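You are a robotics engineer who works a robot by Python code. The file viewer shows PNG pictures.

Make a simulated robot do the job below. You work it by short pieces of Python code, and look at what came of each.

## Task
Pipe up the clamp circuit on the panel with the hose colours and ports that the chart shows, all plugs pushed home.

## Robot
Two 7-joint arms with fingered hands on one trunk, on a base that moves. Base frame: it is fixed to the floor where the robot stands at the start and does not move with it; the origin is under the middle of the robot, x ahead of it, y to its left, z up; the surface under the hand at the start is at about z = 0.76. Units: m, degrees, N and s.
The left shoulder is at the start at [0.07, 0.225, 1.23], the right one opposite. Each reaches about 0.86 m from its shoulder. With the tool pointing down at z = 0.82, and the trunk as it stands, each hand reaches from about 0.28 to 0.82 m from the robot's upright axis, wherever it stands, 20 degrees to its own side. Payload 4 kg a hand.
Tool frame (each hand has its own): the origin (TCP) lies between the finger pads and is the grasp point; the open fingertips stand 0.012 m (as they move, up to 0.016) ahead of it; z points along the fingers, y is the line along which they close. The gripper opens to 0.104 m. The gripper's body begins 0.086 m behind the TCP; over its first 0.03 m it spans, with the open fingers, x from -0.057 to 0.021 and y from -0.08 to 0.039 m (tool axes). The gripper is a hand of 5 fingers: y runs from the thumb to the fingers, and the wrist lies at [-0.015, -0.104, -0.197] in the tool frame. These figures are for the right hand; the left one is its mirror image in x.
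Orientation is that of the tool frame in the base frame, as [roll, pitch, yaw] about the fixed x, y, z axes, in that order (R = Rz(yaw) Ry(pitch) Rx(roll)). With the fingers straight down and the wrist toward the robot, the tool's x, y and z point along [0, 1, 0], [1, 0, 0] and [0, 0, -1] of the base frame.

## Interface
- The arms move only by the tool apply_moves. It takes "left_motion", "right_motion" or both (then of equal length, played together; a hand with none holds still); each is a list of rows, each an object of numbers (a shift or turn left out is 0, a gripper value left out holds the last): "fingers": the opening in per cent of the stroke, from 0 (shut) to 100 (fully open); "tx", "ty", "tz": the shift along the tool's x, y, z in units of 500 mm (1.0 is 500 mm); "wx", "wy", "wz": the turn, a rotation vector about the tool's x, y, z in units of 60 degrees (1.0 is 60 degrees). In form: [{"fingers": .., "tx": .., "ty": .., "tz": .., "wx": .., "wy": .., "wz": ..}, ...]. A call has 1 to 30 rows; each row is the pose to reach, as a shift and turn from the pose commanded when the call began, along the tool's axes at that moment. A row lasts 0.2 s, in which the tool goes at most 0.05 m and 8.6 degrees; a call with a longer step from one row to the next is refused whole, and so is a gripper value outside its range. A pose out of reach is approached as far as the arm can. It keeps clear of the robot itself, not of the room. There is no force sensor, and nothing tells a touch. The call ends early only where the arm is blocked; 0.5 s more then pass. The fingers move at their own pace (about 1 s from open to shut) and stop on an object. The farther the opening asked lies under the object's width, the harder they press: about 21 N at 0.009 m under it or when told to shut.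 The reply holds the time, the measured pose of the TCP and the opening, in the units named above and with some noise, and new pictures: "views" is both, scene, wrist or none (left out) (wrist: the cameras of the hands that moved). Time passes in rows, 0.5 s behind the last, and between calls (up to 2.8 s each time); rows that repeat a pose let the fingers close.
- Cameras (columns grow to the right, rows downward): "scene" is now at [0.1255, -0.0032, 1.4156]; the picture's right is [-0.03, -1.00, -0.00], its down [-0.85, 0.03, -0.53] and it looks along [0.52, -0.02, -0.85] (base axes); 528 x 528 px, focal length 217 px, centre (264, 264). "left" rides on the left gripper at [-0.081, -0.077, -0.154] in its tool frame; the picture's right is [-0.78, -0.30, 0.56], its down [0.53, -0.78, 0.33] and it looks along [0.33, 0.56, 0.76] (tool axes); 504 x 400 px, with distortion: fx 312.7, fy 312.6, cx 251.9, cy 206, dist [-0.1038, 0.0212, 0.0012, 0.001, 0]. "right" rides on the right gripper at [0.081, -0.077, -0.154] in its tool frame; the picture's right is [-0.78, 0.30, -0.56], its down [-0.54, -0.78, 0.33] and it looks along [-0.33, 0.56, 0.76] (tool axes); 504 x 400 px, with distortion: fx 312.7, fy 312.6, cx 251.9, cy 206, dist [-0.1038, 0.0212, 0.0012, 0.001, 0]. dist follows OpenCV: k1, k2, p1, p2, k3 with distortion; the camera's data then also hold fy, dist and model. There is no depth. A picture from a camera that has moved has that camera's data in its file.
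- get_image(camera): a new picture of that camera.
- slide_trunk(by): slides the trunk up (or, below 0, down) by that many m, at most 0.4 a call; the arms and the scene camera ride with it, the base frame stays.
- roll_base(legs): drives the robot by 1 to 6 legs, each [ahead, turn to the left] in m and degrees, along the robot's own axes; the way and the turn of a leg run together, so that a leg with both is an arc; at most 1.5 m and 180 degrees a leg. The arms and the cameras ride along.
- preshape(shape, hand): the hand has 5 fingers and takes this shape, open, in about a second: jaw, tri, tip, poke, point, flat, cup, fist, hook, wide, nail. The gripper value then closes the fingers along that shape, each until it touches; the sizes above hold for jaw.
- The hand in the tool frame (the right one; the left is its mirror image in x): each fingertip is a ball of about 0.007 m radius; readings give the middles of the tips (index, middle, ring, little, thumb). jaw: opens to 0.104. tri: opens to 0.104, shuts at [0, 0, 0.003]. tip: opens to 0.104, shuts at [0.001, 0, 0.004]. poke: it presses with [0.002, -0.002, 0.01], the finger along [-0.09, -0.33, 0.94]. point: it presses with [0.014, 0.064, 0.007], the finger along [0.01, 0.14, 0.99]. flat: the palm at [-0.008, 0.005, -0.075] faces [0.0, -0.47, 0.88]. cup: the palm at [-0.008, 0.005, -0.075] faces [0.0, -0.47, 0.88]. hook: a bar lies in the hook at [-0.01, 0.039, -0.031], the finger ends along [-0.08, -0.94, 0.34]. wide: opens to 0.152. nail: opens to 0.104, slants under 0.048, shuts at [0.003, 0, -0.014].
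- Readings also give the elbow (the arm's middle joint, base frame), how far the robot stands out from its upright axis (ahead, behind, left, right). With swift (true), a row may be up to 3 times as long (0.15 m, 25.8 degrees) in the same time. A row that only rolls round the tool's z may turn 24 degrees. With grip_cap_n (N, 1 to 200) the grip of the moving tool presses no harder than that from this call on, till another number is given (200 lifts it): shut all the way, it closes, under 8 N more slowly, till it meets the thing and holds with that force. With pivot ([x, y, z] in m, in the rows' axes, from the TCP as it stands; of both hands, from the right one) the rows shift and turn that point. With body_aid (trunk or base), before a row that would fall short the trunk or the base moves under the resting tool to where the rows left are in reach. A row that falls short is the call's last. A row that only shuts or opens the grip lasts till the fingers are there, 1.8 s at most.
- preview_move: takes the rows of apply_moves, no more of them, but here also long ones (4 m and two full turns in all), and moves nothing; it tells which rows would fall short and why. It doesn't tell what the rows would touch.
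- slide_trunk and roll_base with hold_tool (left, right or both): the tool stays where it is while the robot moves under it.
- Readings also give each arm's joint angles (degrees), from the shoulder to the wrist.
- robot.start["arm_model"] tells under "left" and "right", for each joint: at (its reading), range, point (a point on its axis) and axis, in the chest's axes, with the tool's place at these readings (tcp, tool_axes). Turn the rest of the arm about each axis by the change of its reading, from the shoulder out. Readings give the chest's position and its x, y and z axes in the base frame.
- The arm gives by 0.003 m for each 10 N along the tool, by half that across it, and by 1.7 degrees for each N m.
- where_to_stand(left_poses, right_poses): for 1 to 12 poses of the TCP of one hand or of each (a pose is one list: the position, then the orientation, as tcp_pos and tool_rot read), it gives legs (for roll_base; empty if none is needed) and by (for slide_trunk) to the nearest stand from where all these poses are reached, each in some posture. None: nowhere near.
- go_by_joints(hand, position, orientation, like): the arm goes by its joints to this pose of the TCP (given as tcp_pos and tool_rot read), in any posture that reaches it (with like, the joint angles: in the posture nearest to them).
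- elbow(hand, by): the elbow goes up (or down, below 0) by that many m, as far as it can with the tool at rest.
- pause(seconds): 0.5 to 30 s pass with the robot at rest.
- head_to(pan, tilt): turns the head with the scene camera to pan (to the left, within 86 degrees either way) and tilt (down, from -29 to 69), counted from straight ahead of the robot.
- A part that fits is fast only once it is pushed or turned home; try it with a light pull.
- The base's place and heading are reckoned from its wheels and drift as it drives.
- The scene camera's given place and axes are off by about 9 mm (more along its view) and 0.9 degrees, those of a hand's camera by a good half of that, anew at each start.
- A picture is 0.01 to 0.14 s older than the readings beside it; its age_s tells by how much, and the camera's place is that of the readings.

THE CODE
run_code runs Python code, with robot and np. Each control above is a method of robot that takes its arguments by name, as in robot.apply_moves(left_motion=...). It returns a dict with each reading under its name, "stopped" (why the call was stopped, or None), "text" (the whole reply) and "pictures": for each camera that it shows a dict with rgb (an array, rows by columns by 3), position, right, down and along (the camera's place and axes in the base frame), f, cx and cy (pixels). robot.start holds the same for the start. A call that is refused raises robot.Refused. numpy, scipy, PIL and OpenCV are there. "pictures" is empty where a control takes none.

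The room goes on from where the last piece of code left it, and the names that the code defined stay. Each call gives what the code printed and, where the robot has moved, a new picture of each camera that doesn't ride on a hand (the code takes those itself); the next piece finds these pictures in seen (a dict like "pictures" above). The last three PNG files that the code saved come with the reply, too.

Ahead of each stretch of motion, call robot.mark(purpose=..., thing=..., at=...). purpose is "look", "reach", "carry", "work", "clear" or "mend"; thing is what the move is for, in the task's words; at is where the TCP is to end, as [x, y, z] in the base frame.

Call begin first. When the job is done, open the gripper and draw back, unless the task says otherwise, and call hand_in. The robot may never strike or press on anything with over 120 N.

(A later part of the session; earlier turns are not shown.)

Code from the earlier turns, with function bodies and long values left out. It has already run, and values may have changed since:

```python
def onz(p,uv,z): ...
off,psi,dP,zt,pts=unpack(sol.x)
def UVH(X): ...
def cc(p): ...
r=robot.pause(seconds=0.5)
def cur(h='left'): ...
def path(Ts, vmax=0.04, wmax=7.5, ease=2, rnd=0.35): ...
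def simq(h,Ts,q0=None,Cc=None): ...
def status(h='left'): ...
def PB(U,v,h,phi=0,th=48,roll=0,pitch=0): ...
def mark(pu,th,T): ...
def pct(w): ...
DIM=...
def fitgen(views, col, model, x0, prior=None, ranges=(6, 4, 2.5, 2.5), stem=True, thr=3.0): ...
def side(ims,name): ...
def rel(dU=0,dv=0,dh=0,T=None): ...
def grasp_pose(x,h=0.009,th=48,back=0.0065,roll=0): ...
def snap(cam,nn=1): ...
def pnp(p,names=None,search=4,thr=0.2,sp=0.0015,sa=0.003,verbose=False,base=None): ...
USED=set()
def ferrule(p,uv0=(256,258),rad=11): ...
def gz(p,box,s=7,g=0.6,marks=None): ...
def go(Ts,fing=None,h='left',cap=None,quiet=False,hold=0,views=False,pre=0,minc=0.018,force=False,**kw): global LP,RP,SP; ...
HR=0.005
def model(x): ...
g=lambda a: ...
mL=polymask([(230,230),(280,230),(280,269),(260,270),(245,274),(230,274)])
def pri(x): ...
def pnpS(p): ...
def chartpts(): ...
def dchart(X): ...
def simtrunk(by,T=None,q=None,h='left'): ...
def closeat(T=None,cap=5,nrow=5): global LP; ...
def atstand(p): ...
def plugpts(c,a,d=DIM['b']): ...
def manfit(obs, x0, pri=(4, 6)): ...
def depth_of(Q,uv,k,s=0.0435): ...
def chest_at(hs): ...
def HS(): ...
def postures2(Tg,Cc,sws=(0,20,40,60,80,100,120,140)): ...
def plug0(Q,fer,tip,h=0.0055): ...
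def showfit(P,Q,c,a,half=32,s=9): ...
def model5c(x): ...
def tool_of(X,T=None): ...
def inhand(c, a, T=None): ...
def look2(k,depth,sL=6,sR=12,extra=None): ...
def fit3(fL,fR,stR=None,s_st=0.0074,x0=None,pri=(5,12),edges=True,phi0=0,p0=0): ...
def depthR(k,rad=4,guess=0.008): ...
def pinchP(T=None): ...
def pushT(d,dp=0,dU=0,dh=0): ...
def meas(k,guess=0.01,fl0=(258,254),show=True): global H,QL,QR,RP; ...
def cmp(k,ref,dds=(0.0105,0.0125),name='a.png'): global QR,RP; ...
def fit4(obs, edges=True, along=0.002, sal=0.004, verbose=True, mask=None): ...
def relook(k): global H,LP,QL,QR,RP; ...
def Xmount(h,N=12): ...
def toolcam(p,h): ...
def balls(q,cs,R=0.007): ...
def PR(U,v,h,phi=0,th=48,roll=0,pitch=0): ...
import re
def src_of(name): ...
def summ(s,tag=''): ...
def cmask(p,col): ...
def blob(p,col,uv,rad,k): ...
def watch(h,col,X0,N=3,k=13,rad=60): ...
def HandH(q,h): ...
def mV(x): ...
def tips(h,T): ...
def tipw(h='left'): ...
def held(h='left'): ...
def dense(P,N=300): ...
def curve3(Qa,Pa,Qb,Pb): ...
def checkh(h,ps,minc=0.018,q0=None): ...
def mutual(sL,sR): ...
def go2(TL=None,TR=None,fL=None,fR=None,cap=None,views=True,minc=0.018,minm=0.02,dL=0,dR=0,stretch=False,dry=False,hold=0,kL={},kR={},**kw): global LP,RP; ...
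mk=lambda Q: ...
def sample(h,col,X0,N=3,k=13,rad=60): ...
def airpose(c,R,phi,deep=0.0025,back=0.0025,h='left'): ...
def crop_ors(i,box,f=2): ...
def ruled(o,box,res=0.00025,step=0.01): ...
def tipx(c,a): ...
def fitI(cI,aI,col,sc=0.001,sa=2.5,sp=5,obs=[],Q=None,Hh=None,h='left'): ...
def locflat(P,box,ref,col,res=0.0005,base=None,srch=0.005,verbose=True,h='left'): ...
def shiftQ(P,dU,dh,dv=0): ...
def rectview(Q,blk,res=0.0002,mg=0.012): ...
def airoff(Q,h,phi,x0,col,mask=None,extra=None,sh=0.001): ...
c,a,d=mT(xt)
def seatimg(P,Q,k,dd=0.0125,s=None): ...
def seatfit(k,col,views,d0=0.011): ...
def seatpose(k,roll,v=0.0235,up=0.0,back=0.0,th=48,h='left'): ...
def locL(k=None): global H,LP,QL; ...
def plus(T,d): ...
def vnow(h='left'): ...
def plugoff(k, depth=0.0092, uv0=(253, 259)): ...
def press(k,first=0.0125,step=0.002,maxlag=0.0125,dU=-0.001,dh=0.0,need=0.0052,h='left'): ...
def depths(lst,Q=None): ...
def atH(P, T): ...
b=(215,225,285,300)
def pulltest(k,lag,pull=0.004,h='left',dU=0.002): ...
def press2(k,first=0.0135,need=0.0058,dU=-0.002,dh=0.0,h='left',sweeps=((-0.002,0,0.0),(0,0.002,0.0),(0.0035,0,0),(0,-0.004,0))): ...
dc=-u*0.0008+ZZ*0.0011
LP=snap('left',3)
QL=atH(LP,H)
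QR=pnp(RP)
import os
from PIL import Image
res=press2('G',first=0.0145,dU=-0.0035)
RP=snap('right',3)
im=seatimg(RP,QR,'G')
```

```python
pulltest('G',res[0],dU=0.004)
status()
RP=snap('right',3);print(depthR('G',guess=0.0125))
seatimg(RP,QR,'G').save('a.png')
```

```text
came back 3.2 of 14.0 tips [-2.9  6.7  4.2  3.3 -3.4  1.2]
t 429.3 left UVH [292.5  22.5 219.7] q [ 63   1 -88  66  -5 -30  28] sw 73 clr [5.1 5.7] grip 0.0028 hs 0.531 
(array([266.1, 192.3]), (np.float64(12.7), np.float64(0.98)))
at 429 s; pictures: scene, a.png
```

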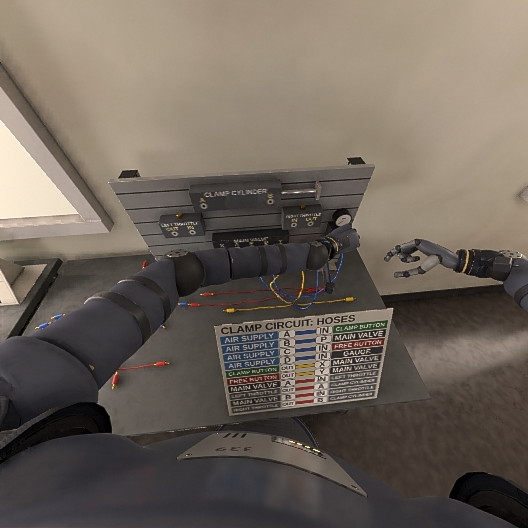

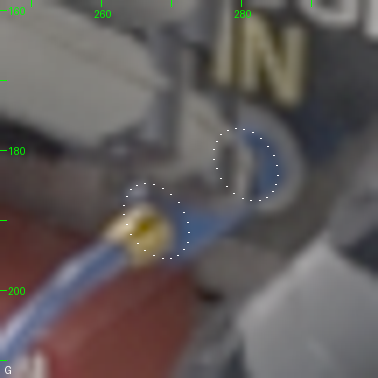

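```python
T1=plus(seatpose('G',18,up=0.03,back=0.02),dc);T2=rel(-0.03,0.05,0.03,T1)
mark('clear','blue plug in the gauge port',T2)
go([T1,T2],fing=[pct(0.016),pct(0.022),pct(0.024),pct(0.024)],vmax=0.018,minc=0.012,views=True)
RP=snap('right',4);QR=pnp(RP,names=[j for j in pts if j not in USED]);print(list(QR.get('f_',[])));print(depthR('G',guess=0.0125))
a=seatimg(RP,QR,'G',s=14)
LP=snap('left',3);QL=pnp(LP);b=seatimg(LP,QL,'G')
side([a,b],'a.png')
Image.fromarray(RP['rgb']).resize((1008,800),Image.LANCZOS).save('b.png')
```

```text
check False ik True min clr [0.9 6.2] at 5 / 8 end [ 65  10 -89  94  -1 -49  26] sw 74
Traceback (most recent call last):
  File "code225", line 4, in <module>
    go([T1,T2],fing=[pct(0.016),pct(0.022),pct(0.024),pct(0.024)],vmax=0.018,minc=0.012,views=True)
    ~~^^^^^^^^^^^^^^^^^^^^^^^^^^^^^^^^^^^^^^^^^^^^^^^^^^^^^^^^^^^^^^^^^^^^^^^^^^^^^^^^^^^^^^^^^^^^^
  File "code65", line 17, in go
    if h=='left' and not force and not check(rows,minc,verbose=False): raise Unsafe()
                                                                       ^^^^^^^^^^^^^^
Unsafe
at 429 s; pictures: none, as the robot has not moved
```

```python
T1=plus(seatpose('G',18,up=0.03,back=0.012),dc)
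for d in [(-0.05,0.015,0.04),(-0.06,0.02,0.05),(-0.04,0.01,0.04)]:
    T2=rel(*d,T1);summ(simq('left',path([cur(),T1,T2],vmax=0.018)),str(d))
```

```text
(-0.05, 0.015, 0.04) n 8 ok True margin [102  24  58  53 160  72 144] clr [3.3 6.1] sw [73, 74, 75, 75, 76, 77, 77, 77] 77 q [ 68  13 -88  91   4 -43  25] dqmax 4
(-0.06, 0.02, 0.05) n 9 ok True margin [101  24  58  49 159  71 144] clr [3.2 6.1] sw [73, 74, 75, 75, 76, 76, 77, 77, 78] 78 q [ 69  15 -88  95   5 -44  25] dqmax 4
(-0.04, 0.01, 0.04) n 7 ok True margin [101  24  58  56 160  73 144] clr [3.4 6.1] sw [73, 74, 75, 76, 76, 77, 77] 77 q [ 69  12 -89  88   4 -42  25] dqmax 4
at 429 s; pictures: none, as the robot has not moved
```

```python
T2=rel(-0.06,0.02,0.05,T1)
mark('clear','blue plug in the gauge port',T2)
go([T1,T2],fing=[pct(0.016),pct(0.022),pct(0.024),pct(0.024)],vmax=0.018,minc=0.012,views=True)
RP=snap('right',4);QR=pnp(RP,names=[j for j in pts if j not in USED]);print(list(QR.get('f_',[])));print(depthR('G',guess=0.0125))
a=seatimg(RP,QR,'G',s=14)
LP=snap('left',3);QL=pnp(LP);b=seatimg(LP,QL,'G')
side([a,b],'a.png')
Image.fromarray(RP['rgb']).resize((1008,800),Image.LANCZOS).save('b.png')
```

```text
t 431.5 left UVH [225.9  59.7 292. ] q [ 69  15 -88  95   4 -44  25] sw 78 clr [4.2 9.5] grip 0.0237 hs 0.532 
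   err [ 0.9  2.  -2.1] tips [ -0.2  18.3   3.8  -0.2 -20.3   3. ]
['MX', 'MA', 'MP', 'MB', 'KO', 'KI', 'SA', 'SB']
(array([266.6, 192.2]), (np.float64(13.3), np.float64(0.83)))
at 431 s; pictures: scene, a.png, b.png
```

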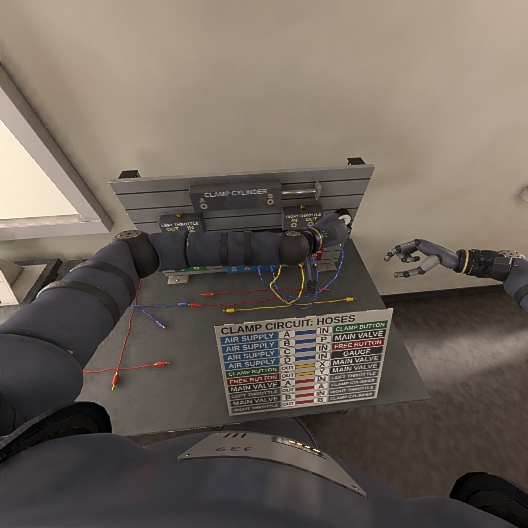

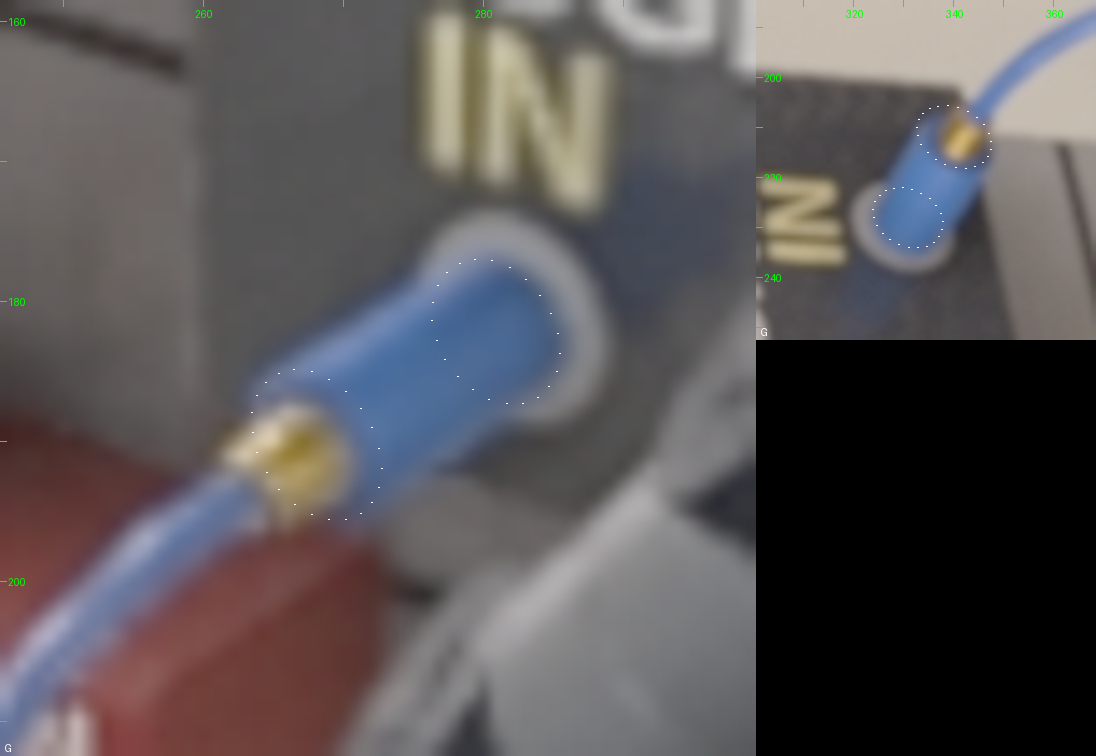

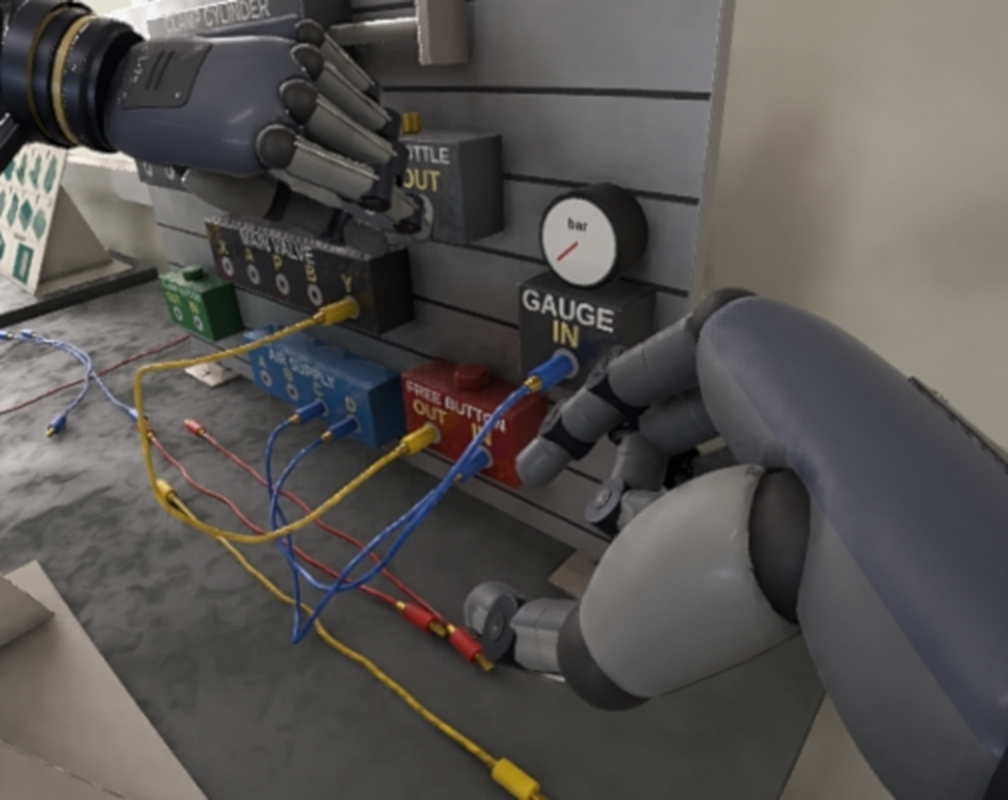

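```python
import linecache
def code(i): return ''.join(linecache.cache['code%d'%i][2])
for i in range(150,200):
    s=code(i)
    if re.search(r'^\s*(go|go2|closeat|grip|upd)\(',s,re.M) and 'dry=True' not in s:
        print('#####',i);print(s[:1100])
```

```text
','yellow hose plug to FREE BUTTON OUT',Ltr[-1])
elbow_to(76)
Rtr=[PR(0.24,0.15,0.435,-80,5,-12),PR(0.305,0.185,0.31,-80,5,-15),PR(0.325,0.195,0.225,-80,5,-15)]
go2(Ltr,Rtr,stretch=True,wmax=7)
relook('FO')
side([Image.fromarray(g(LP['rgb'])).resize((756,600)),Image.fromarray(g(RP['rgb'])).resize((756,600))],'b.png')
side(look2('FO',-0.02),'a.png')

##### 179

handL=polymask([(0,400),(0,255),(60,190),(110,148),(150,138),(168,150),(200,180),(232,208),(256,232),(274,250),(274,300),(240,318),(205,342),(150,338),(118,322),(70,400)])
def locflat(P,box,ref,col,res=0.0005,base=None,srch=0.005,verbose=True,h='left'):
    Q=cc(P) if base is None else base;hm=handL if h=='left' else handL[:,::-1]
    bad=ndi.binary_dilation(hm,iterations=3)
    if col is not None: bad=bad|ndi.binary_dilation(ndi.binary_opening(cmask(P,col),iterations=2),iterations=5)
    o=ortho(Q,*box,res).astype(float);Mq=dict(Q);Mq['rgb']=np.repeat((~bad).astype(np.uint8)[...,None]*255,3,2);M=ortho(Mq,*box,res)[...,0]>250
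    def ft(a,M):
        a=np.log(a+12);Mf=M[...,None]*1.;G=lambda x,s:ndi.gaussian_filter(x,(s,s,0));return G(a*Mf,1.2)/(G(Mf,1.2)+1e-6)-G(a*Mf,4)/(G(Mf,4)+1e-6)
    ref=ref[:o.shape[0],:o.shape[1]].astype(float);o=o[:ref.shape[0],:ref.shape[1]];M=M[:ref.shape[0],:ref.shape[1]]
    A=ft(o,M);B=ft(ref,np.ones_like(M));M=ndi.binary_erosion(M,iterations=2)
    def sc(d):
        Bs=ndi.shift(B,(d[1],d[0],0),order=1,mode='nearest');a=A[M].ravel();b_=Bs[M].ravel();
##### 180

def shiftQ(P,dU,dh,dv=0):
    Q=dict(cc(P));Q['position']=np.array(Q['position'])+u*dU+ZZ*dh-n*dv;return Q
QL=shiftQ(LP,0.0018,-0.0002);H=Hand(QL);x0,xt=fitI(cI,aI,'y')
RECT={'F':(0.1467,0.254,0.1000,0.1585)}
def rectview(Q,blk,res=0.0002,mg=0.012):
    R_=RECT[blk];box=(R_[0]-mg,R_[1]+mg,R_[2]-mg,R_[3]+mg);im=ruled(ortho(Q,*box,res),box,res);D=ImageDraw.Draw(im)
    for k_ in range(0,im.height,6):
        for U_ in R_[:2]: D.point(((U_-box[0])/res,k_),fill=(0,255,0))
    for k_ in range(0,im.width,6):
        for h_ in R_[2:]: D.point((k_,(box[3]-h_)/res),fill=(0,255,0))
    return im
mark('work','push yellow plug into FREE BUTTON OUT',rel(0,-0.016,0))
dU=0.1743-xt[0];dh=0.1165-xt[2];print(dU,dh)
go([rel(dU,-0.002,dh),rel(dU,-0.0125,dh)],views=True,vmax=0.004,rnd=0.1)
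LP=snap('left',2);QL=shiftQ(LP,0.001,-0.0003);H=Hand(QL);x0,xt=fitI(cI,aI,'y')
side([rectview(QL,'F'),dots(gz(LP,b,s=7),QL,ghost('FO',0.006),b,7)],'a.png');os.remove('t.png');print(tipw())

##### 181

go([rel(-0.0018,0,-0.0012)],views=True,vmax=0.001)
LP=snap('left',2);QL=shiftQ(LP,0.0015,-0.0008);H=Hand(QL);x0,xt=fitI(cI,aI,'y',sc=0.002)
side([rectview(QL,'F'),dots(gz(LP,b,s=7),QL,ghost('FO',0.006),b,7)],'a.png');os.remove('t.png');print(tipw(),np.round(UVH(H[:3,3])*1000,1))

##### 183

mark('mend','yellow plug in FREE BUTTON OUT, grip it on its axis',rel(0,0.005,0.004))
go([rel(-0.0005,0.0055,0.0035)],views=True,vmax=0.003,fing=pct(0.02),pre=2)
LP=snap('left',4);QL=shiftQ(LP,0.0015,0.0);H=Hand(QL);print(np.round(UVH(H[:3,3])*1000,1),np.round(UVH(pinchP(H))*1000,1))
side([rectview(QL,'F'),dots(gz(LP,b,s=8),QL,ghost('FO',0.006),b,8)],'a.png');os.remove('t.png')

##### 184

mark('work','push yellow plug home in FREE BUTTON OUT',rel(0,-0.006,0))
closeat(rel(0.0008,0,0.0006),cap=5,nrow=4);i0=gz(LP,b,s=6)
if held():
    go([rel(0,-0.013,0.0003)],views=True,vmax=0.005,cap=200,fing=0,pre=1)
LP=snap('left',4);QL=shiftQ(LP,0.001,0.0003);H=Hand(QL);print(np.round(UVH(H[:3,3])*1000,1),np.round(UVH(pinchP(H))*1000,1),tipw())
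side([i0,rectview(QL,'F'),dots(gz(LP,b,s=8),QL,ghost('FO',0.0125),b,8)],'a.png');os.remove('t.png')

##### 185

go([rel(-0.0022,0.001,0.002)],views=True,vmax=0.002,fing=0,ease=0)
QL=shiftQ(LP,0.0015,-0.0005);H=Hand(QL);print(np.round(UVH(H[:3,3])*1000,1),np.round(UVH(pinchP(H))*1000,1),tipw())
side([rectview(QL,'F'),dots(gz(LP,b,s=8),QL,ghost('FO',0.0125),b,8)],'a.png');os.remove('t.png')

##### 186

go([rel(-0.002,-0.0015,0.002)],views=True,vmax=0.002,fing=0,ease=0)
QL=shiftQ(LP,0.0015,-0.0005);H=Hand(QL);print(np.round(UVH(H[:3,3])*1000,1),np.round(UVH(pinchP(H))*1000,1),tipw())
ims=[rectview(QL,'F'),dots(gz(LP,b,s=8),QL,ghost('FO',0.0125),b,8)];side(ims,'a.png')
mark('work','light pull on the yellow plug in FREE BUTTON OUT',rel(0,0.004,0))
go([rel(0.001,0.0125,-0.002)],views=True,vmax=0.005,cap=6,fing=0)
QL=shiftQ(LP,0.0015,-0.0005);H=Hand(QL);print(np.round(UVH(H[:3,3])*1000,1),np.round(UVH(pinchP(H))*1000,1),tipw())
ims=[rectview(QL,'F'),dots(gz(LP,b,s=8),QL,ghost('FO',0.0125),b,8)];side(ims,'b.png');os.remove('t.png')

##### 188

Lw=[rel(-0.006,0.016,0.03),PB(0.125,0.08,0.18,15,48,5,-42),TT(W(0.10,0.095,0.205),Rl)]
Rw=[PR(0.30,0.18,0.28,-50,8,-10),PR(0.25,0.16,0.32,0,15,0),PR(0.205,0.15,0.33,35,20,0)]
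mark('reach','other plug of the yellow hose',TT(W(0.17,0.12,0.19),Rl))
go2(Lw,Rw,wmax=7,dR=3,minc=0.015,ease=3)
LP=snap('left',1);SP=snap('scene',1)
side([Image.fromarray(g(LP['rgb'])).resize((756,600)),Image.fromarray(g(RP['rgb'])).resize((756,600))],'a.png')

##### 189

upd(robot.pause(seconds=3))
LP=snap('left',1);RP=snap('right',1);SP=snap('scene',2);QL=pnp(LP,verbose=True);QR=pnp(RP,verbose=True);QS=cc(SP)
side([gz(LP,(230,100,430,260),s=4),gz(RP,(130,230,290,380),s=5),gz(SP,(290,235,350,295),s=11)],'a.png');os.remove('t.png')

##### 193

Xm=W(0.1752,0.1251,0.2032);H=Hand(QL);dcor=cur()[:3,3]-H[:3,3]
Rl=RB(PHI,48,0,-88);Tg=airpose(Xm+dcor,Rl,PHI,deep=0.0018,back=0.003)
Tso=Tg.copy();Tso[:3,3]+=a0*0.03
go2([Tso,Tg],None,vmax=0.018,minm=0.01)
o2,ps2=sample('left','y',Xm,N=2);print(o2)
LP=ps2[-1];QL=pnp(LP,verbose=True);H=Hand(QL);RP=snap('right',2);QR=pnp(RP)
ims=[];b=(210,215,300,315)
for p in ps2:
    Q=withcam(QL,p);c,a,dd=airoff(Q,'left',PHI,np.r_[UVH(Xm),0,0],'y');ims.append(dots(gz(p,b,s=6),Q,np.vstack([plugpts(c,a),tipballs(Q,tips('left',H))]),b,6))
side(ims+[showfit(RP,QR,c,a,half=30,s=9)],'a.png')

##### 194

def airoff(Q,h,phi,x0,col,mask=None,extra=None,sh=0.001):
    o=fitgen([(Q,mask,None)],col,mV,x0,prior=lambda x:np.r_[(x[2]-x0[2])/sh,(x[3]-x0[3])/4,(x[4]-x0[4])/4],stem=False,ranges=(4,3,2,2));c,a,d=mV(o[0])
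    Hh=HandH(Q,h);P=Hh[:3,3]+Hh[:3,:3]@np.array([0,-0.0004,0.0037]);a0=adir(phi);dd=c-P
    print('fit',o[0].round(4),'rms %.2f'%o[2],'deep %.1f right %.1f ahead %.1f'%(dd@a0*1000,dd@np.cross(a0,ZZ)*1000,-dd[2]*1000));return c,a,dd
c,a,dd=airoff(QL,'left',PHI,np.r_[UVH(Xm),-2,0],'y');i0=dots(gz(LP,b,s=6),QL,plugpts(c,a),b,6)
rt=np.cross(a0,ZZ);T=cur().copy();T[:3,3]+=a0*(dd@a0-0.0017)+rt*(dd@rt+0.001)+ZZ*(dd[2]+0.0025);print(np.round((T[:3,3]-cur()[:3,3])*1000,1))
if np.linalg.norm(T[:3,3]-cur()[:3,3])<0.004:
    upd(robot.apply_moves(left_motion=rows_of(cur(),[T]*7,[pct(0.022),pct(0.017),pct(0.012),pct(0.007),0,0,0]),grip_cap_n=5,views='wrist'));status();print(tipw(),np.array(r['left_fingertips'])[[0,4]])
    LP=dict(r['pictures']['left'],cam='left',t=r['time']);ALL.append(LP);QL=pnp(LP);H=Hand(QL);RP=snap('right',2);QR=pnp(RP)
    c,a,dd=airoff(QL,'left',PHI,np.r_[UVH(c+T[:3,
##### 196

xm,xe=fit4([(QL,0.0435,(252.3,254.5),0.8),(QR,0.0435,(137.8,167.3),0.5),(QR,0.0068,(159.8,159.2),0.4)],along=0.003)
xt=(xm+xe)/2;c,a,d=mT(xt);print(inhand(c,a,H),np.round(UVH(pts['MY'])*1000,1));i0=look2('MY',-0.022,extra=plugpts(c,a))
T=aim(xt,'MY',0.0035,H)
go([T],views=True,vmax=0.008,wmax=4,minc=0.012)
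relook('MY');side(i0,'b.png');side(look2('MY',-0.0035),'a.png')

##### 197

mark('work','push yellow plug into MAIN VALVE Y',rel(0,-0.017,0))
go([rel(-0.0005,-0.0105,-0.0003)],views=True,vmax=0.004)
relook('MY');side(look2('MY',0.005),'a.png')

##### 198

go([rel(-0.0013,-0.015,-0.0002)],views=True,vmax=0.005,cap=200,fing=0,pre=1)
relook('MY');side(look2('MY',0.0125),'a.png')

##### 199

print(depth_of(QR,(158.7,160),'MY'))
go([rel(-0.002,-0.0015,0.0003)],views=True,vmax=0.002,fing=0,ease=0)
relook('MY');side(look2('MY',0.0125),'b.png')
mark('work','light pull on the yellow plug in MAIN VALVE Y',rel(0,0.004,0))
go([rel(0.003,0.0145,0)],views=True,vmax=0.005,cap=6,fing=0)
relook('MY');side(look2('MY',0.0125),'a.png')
at 431 s; pictures: none, as the robot has not moved
```

```python
SP=snap('scene',6);QS=cc(SP)
gz(SP,(60,225,380,400),s=5).save('a.png');os.remove('t.png')
gz(RP,(0,150,280,400),s=5).save('b.png');os.remove('t.png')
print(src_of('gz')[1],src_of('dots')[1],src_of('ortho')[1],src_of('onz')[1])
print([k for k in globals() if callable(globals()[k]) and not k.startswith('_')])
```

```text
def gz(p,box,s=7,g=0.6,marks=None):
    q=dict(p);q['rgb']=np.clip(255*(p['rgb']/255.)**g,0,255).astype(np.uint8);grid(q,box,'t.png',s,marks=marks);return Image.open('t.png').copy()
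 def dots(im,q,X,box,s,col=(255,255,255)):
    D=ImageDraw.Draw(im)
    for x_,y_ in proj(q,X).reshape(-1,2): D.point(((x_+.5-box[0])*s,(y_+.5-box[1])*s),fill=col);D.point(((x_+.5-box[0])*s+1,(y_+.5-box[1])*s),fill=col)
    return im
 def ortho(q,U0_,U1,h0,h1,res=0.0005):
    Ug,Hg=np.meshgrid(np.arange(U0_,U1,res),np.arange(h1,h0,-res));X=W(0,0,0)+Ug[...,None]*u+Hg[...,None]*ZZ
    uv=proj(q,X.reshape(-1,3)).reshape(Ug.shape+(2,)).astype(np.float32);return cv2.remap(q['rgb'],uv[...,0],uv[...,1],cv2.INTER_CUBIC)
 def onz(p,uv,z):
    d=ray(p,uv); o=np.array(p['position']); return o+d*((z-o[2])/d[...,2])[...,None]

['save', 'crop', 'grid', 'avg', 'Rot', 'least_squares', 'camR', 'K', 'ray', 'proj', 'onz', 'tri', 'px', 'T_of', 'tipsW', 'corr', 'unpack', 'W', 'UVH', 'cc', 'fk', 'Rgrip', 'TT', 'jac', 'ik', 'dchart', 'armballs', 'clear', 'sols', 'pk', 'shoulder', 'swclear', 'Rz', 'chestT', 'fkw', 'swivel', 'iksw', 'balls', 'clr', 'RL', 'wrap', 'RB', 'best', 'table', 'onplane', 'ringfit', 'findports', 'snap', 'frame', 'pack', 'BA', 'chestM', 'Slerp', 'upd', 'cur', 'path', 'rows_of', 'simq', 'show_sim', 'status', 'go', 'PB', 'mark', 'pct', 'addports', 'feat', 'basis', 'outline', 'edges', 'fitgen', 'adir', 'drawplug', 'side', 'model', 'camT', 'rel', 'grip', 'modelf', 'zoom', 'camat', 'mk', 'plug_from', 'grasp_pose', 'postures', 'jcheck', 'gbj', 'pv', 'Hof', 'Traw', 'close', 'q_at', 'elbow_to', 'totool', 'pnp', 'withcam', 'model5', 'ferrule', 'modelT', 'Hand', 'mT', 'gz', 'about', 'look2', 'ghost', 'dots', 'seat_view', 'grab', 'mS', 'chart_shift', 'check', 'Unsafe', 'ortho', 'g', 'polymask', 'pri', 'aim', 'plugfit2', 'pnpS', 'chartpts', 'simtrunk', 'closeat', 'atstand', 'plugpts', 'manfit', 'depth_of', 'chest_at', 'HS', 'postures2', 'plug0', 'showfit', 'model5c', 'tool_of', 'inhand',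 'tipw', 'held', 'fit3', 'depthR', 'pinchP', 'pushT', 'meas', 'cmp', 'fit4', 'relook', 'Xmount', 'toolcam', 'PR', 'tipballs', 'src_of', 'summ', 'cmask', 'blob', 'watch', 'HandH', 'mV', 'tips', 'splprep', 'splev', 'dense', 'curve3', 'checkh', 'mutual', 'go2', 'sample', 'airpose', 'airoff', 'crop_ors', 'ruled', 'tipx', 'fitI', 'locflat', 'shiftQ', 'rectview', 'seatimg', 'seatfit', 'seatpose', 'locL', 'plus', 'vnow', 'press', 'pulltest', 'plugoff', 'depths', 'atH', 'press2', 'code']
at 431 s; pictures: a.png, b.png
```

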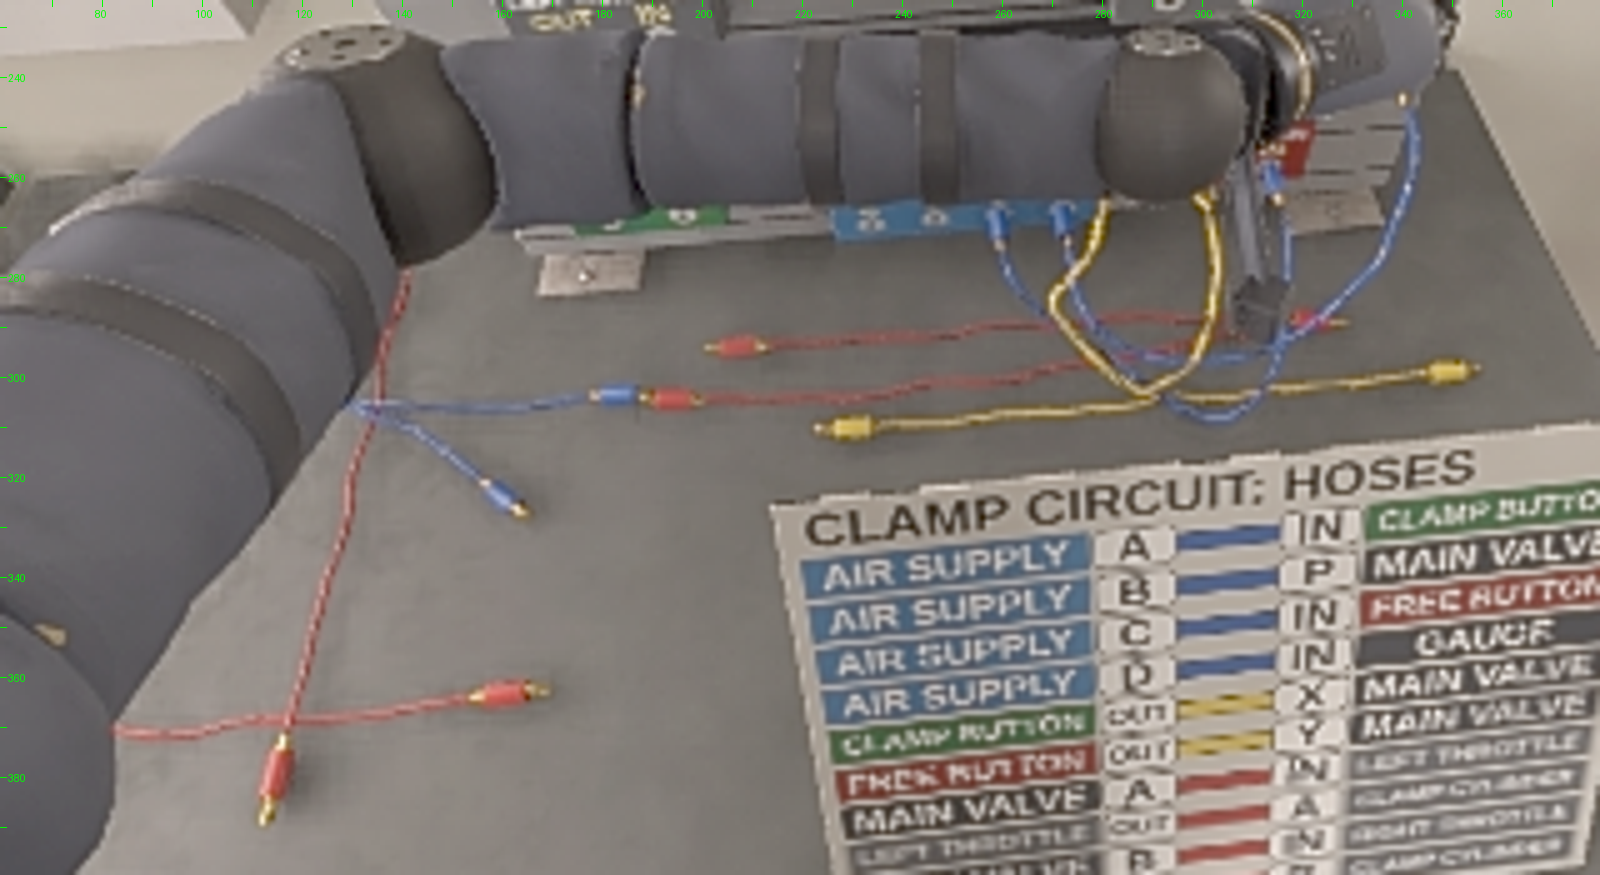

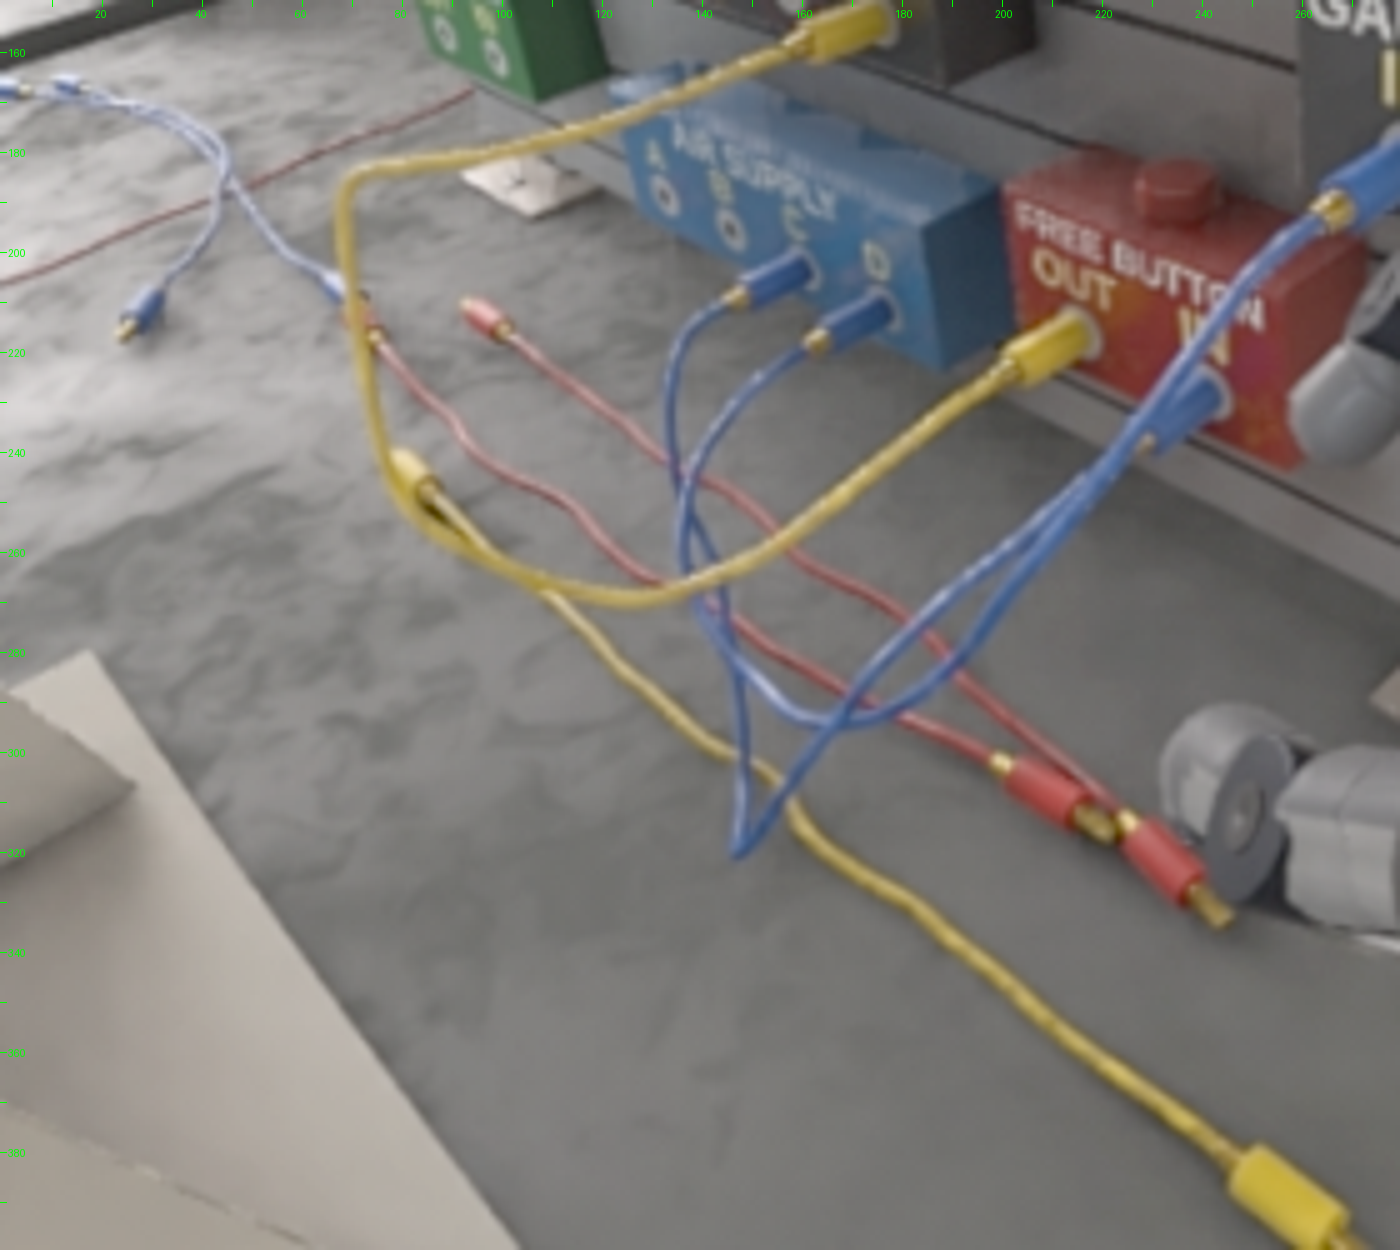

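```python
COL='r'
x,L_=plug0(QS,(199,304.3),(187,304.3));print(x,L_, UVH(onz(QS,(193.7,304.3),zt+0.0064)),UVH(onz(QS,(182.5,303.5),zt+0.0064)),UVH(onz(QS,(207.3,293.7),zt+0.0064)))
xP=np.array([-0.237,0.086,91.])
Th=rel(0,0,0.045,grasp_pose(xP,h=0.0052,back=0.0052))
for way in ([PB(0.05,0.085,0.31,5,48,5),PB(-0.17,0.08,0.27,35),PB(-0.26,0.08,0.15,70),Th],
            [PB(0.05,0.085,0.31,5,48,5),PB(-0.2,0.08,0.27,30),PB(-0.28,0.08,0.15,60),Th],):
    s=simq('left',path([cur()]+way+[rel(0,0,-0.045,Th)]));summ(s);print([tuple(np.round(x[2]*100,1)) for x in s[-12:]])
print(DIM)
```

```text
[-0.2312  0.0864 84.067 ] 0.045213755091844644 [-0.233   0.0867  0.0064] [-0.2754  0.0789  0.0064] [-0.185   0.0456  0.0064]
 n 21 ok True margin [ 95  40  51  11 148  17 102] clr [0.7 8.5] sw [78, 84, 87, 90, 92, 92, 85] 85 q [ 44  31 -93  79   4 -94  70] dqmax 10
[(np.float64(4.8), np.float64(12.7)), (np.float64(4.3), np.float64(12.6)), (np.float64(2.9), np.float64(12.3)), (np.float64(1.0), np.float64(12.0)), (np.float64(0.7), np.float64(11.6)), (np.float64(2.5), np.float64(11.0)), (np.float64(5.0), np.float64(10.4)), (np.float64(4.2), np.float64(9.8)), (np.float64(4.8), np.float64(9.2)), (np.float64(5.9), np.float64(8.6)), (np.float64(6.7), np.float64(8.5)), (np.float64(7.1), np.float64(8.5))]
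 n 22 ok True margin [ 94  40  49   9 148  17 102] clr [4.4 8.5] sw [78, 84, 87, 91, 97, 98, 88, 84] 84 q [ 43  31 -92  79   4 -94  70] dqmax 10
[(np.float64(6.6), np.float64(12.6)), (np.float64(7.0), np.float64(12.6)), (np.float64(5.8), np.float64(12.4)), (np.float64(4.8), np.float64(12.1)), (np.float64(4.9), np.float64(11.7)), (np.float64(5.5), np.float64(11.2)), (np.float64(6.2), np.float64(10.7)), (np.float64(4.5), np.float64(10.1)), (np.float64(4.9), np.float64(9.4)), (np.float64(5.9), np.float64(8.7)), (np.float64(6.7), np.float64(8.5)), (np.float64(7.1), np.float64(8.5))]
{'b': {'R': 0.0064, 'Lb': 0.0245, 'Ls': 0.0148, 'rs': 0.0026}, 'r': {'R': 0.0064, 'Lb': 0.0245, 'Ls': 0.0148, 'rs': 0.0026}, 'y': {'R': 0.0064, 'Lb': 0.0245, 'Ls': 0.0148, 'rs': 0.0026}}
at 431 s; pictures: none, as the robot has not moved
```

```python
xP=np.array([-0.235,0.086,90.]);Tg=grasp_pose(xP,h=0.0052,back=0.0052);Th=rel(0,0,0.045,Tg)
mark('reach','red hose for MAIN VALVE B and RIGHT THROTTLE IN',Tg)
go([PB(0.05,0.085,0.31,5,48,5),PB(-0.2,0.08,0.27,30),PB(-0.28,0.08,0.15,60),Th],views=True,fing=pct(0.023))
def tablefit(xP,five=False):
    global LP,QL
    LP=snap('left',3);QL=cc(LP)
    o=fitgen([(QL,mL,None)],COL,model,xP,stem=False,ranges=(8,5,3,2.5,2.5));x=o[0];c,a,d=model(x)
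    print('fit',x.round(4),'rms %.2f'%o[2],'inhand',inhand(c,a));return x,showfit(LP,QL,c,a,half=40,s=8)
x1,i1=tablefit(xP)
side([i1,Image.fromarray(g(LP['rgb'])).resize((756,600))],'a.png')
```

```text
t 436.0 left UVH [-232.5   86.7   48.3] q [ 46  36 -91  89   4 -99  67] sw 83 clr [5.6 8.7] grip 0.0234 hs 0.532 
   err [-2.7  0.7 -1.9] tips [ -0.2  18.3   3.8  -0.5 -18.6   2.9]
Traceback (most recent call last):
  File "code235", line 10, in <module>
    x1,i1=tablefit(xP)
          ~~~~~~~~^^^^
  File "code235", line 8, in tablefit
    o=fitgen([(QL,mL,None)],COL,model,xP,stem=False,ranges=(8,5,3,2.5,2.5));x=o[0];c,a,d=model(x)
ValueError: need at least one array to concatenate
at 436 s; pictures: scene
```

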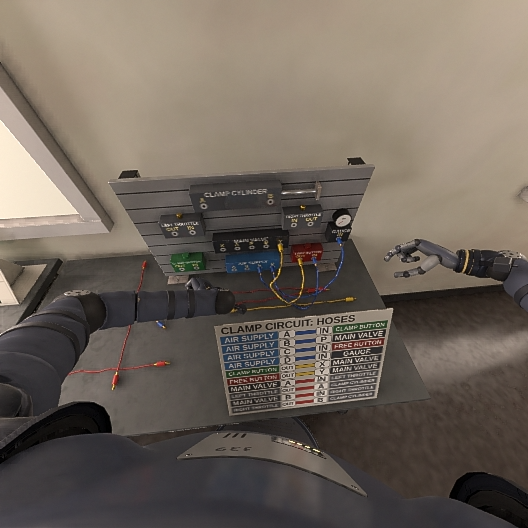

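```python
c,a,d=model(xP)
side([showfit(LP,QL,c,a,half=40,s=8),Image.fromarray(g(LP['rgb'])).resize((756,600))],'a.png');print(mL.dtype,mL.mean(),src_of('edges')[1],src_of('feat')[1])
```

```text
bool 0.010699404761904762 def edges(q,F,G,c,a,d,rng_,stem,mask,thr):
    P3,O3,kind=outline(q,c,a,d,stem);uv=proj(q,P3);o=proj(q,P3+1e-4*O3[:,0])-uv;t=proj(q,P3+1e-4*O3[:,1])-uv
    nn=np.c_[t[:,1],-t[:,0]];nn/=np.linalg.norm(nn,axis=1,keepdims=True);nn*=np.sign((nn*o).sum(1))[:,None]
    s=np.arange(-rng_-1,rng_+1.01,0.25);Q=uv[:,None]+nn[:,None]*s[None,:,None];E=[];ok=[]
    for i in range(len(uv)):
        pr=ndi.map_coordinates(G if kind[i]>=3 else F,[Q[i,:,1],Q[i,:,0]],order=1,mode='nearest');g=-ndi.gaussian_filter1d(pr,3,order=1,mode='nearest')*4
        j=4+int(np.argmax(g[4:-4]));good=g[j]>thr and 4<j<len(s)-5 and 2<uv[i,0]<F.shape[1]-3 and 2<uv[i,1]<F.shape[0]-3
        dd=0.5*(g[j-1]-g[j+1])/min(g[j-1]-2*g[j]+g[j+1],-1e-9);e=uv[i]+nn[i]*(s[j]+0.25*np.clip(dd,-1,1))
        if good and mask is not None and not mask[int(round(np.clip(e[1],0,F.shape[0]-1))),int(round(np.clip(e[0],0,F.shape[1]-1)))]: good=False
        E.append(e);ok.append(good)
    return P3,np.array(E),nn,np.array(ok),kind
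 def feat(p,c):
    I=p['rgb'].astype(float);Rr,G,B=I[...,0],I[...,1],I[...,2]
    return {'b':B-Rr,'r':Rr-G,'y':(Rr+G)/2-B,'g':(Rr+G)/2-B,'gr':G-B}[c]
at 436 s; pictures: a.png
```

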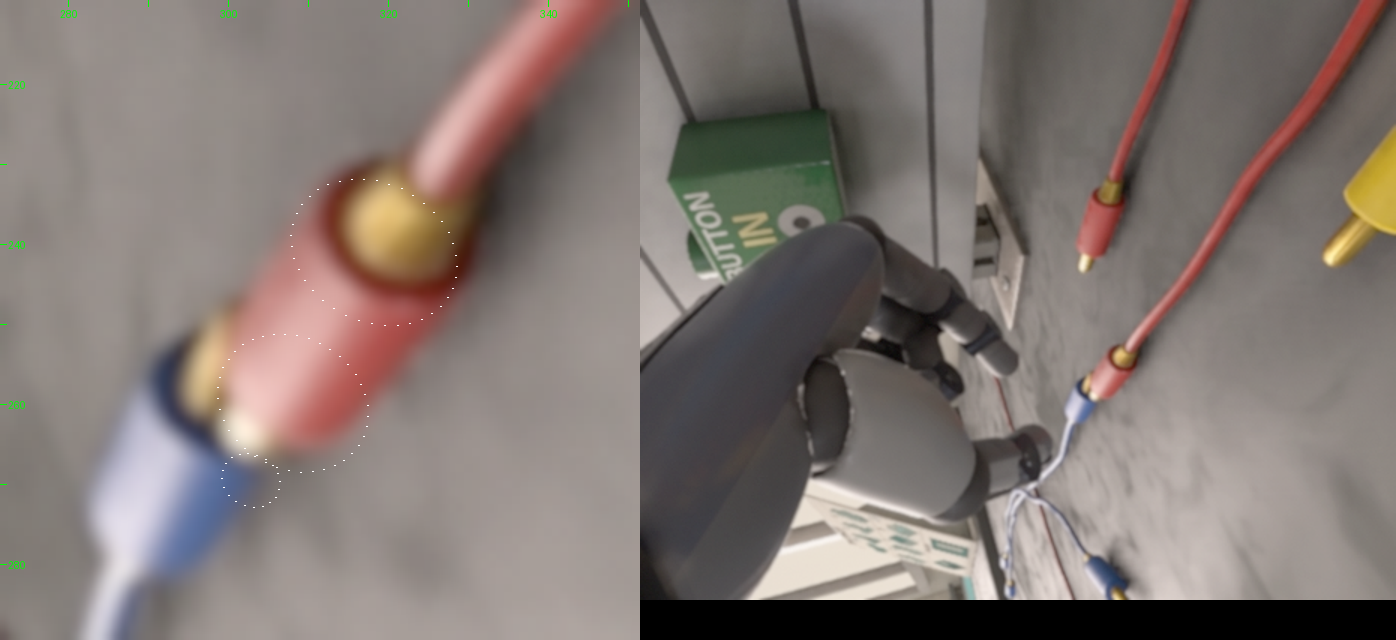

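```python
def tablefit(xP,mask=None,new=True):
    global LP,QL
    if new: LP=snap('left',3)
    QL=cc(LP)
    o=fitgen([(QL,mask,None)],COL,model,xP,stem=False,ranges=(8,5,3,2.5,2.5));x=o[0];c,a,d=model(x)
    print('fit',x.round(4),'sd',o[1].round(4),'rms %.2f'%o[2],'inhand',inhand(c,a));return x,showfit(LP,QL,c,a,half=40,s=8)
x1,i1=tablefit(xP+[0.004,0.001,0],new=False)
i1.save('a.png');print(HR, plug0(QL,(321.5,237.5),(302,263.5)))
```

```text
fit [-0.2327  0.0856 83.964 ] sd [0.0003 0.0001 0.5503] rms 0.51 inhand [ -1.9   1.4 -40.8]
0.005 (array([-0.2324,  0.0858, 84.1147]), np.float64(0.04175765930471847))
at 436 s; pictures: a.png
```

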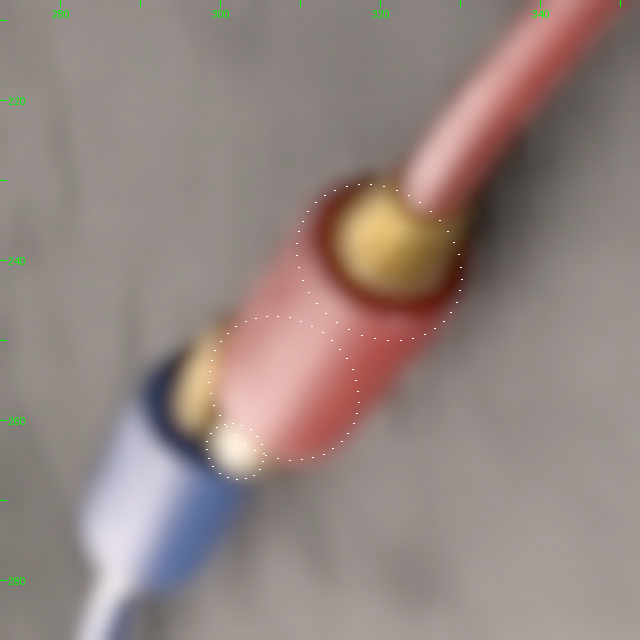

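```python
Tg=grasp_pose(x1,h=0.0052,back=0.0052)
lift=[rel(0,0,0.03,Tg),PB(-0.31,0.09,0.12,72,48,0,8),PB(-0.37,0.10,0.26,48,48,0,30),PB(-0.36,0.12,0.41,25,48,0,52),PB(-0.32,0.14,0.505,12,48,0,62)]
down=[PB(-0.26,0.14,0.47,10,48,0,56),PB(-0.16,0.11,0.38,6,48,3,38),PB(-0.04,0.075,0.27,0,48,8,10),PB(0.047,0.055,0.207,0,48,12,-4)]
s=simq('left',path([cur(),Tg])+path([Tg]+lift)+path([lift[-1]]+down));summ(s);print([tuple(np.round(x[2]*100,1).tolist()) for x in s[::2]])
go([rel(0,0,0.02,Tg),Tg],views=True,vmax=0.015)
x2,i1=tablefit(x1,mL)
x5=fitgen([(QL,mL,None)],COL,model5c,np.r_[x2,0.006,0],prior=lambda x:np.r_[(x[3]-0.006)/0.001,x[4]/4],stem=False)[0];print(x5)
c,a,d=model5c(x5);print(inhand(c,a));i2=showfit(LP,QL,c,a,half=40,s=8)
side([i1,i2],'a.png')
```

```text
n 36 ok False margin [104  28  37   2  79  17 104] clr [0.3 8.5] sw [84, 87, 108, 120, 113, 107, 93, 89] 89 q [ 66  42 -97 108  -1 -33  29] dqmax 8
[(5.8, 8.8), (6.5, 9.3), (6.3, 9.4), (5.2, 10.3), (7.1, 12.0), (11.2, 14.3), (16.3, 16.3), (20.5, 18.4), (24.2, 20.0), (27.1, 20.9), (29.1, 21.0), (27.0, 20.0), (21.7, 18.1), (14.2, 17.2), (8.1, 16.9), (3.7, 14.1), (0.3, 11.2), (1.5, 8.9)]
t 437.3 left UVH [-225.1   85.2    7.8] q [ 44  33 -95  83   0 -92  68] sw 87 clr [6.5 9.3] grip 0.0233 hs 0.532 
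   err [ 2.4 -0.9  2.6] tips [ -0.4  17.8   4.4   0.7 -19.5   3.6]
fit [-0.2337  0.0823 79.9643] sd [0.0011 0.0003 1.3646] rms 0.49 inhand [ 5.9  2.4 -0.3]
[-0.2276  0.0862 77.0042  0.0067 -3.2175]
[-0.7 -0.3  1.4]
at 437 s; pictures: scene, a.png
```

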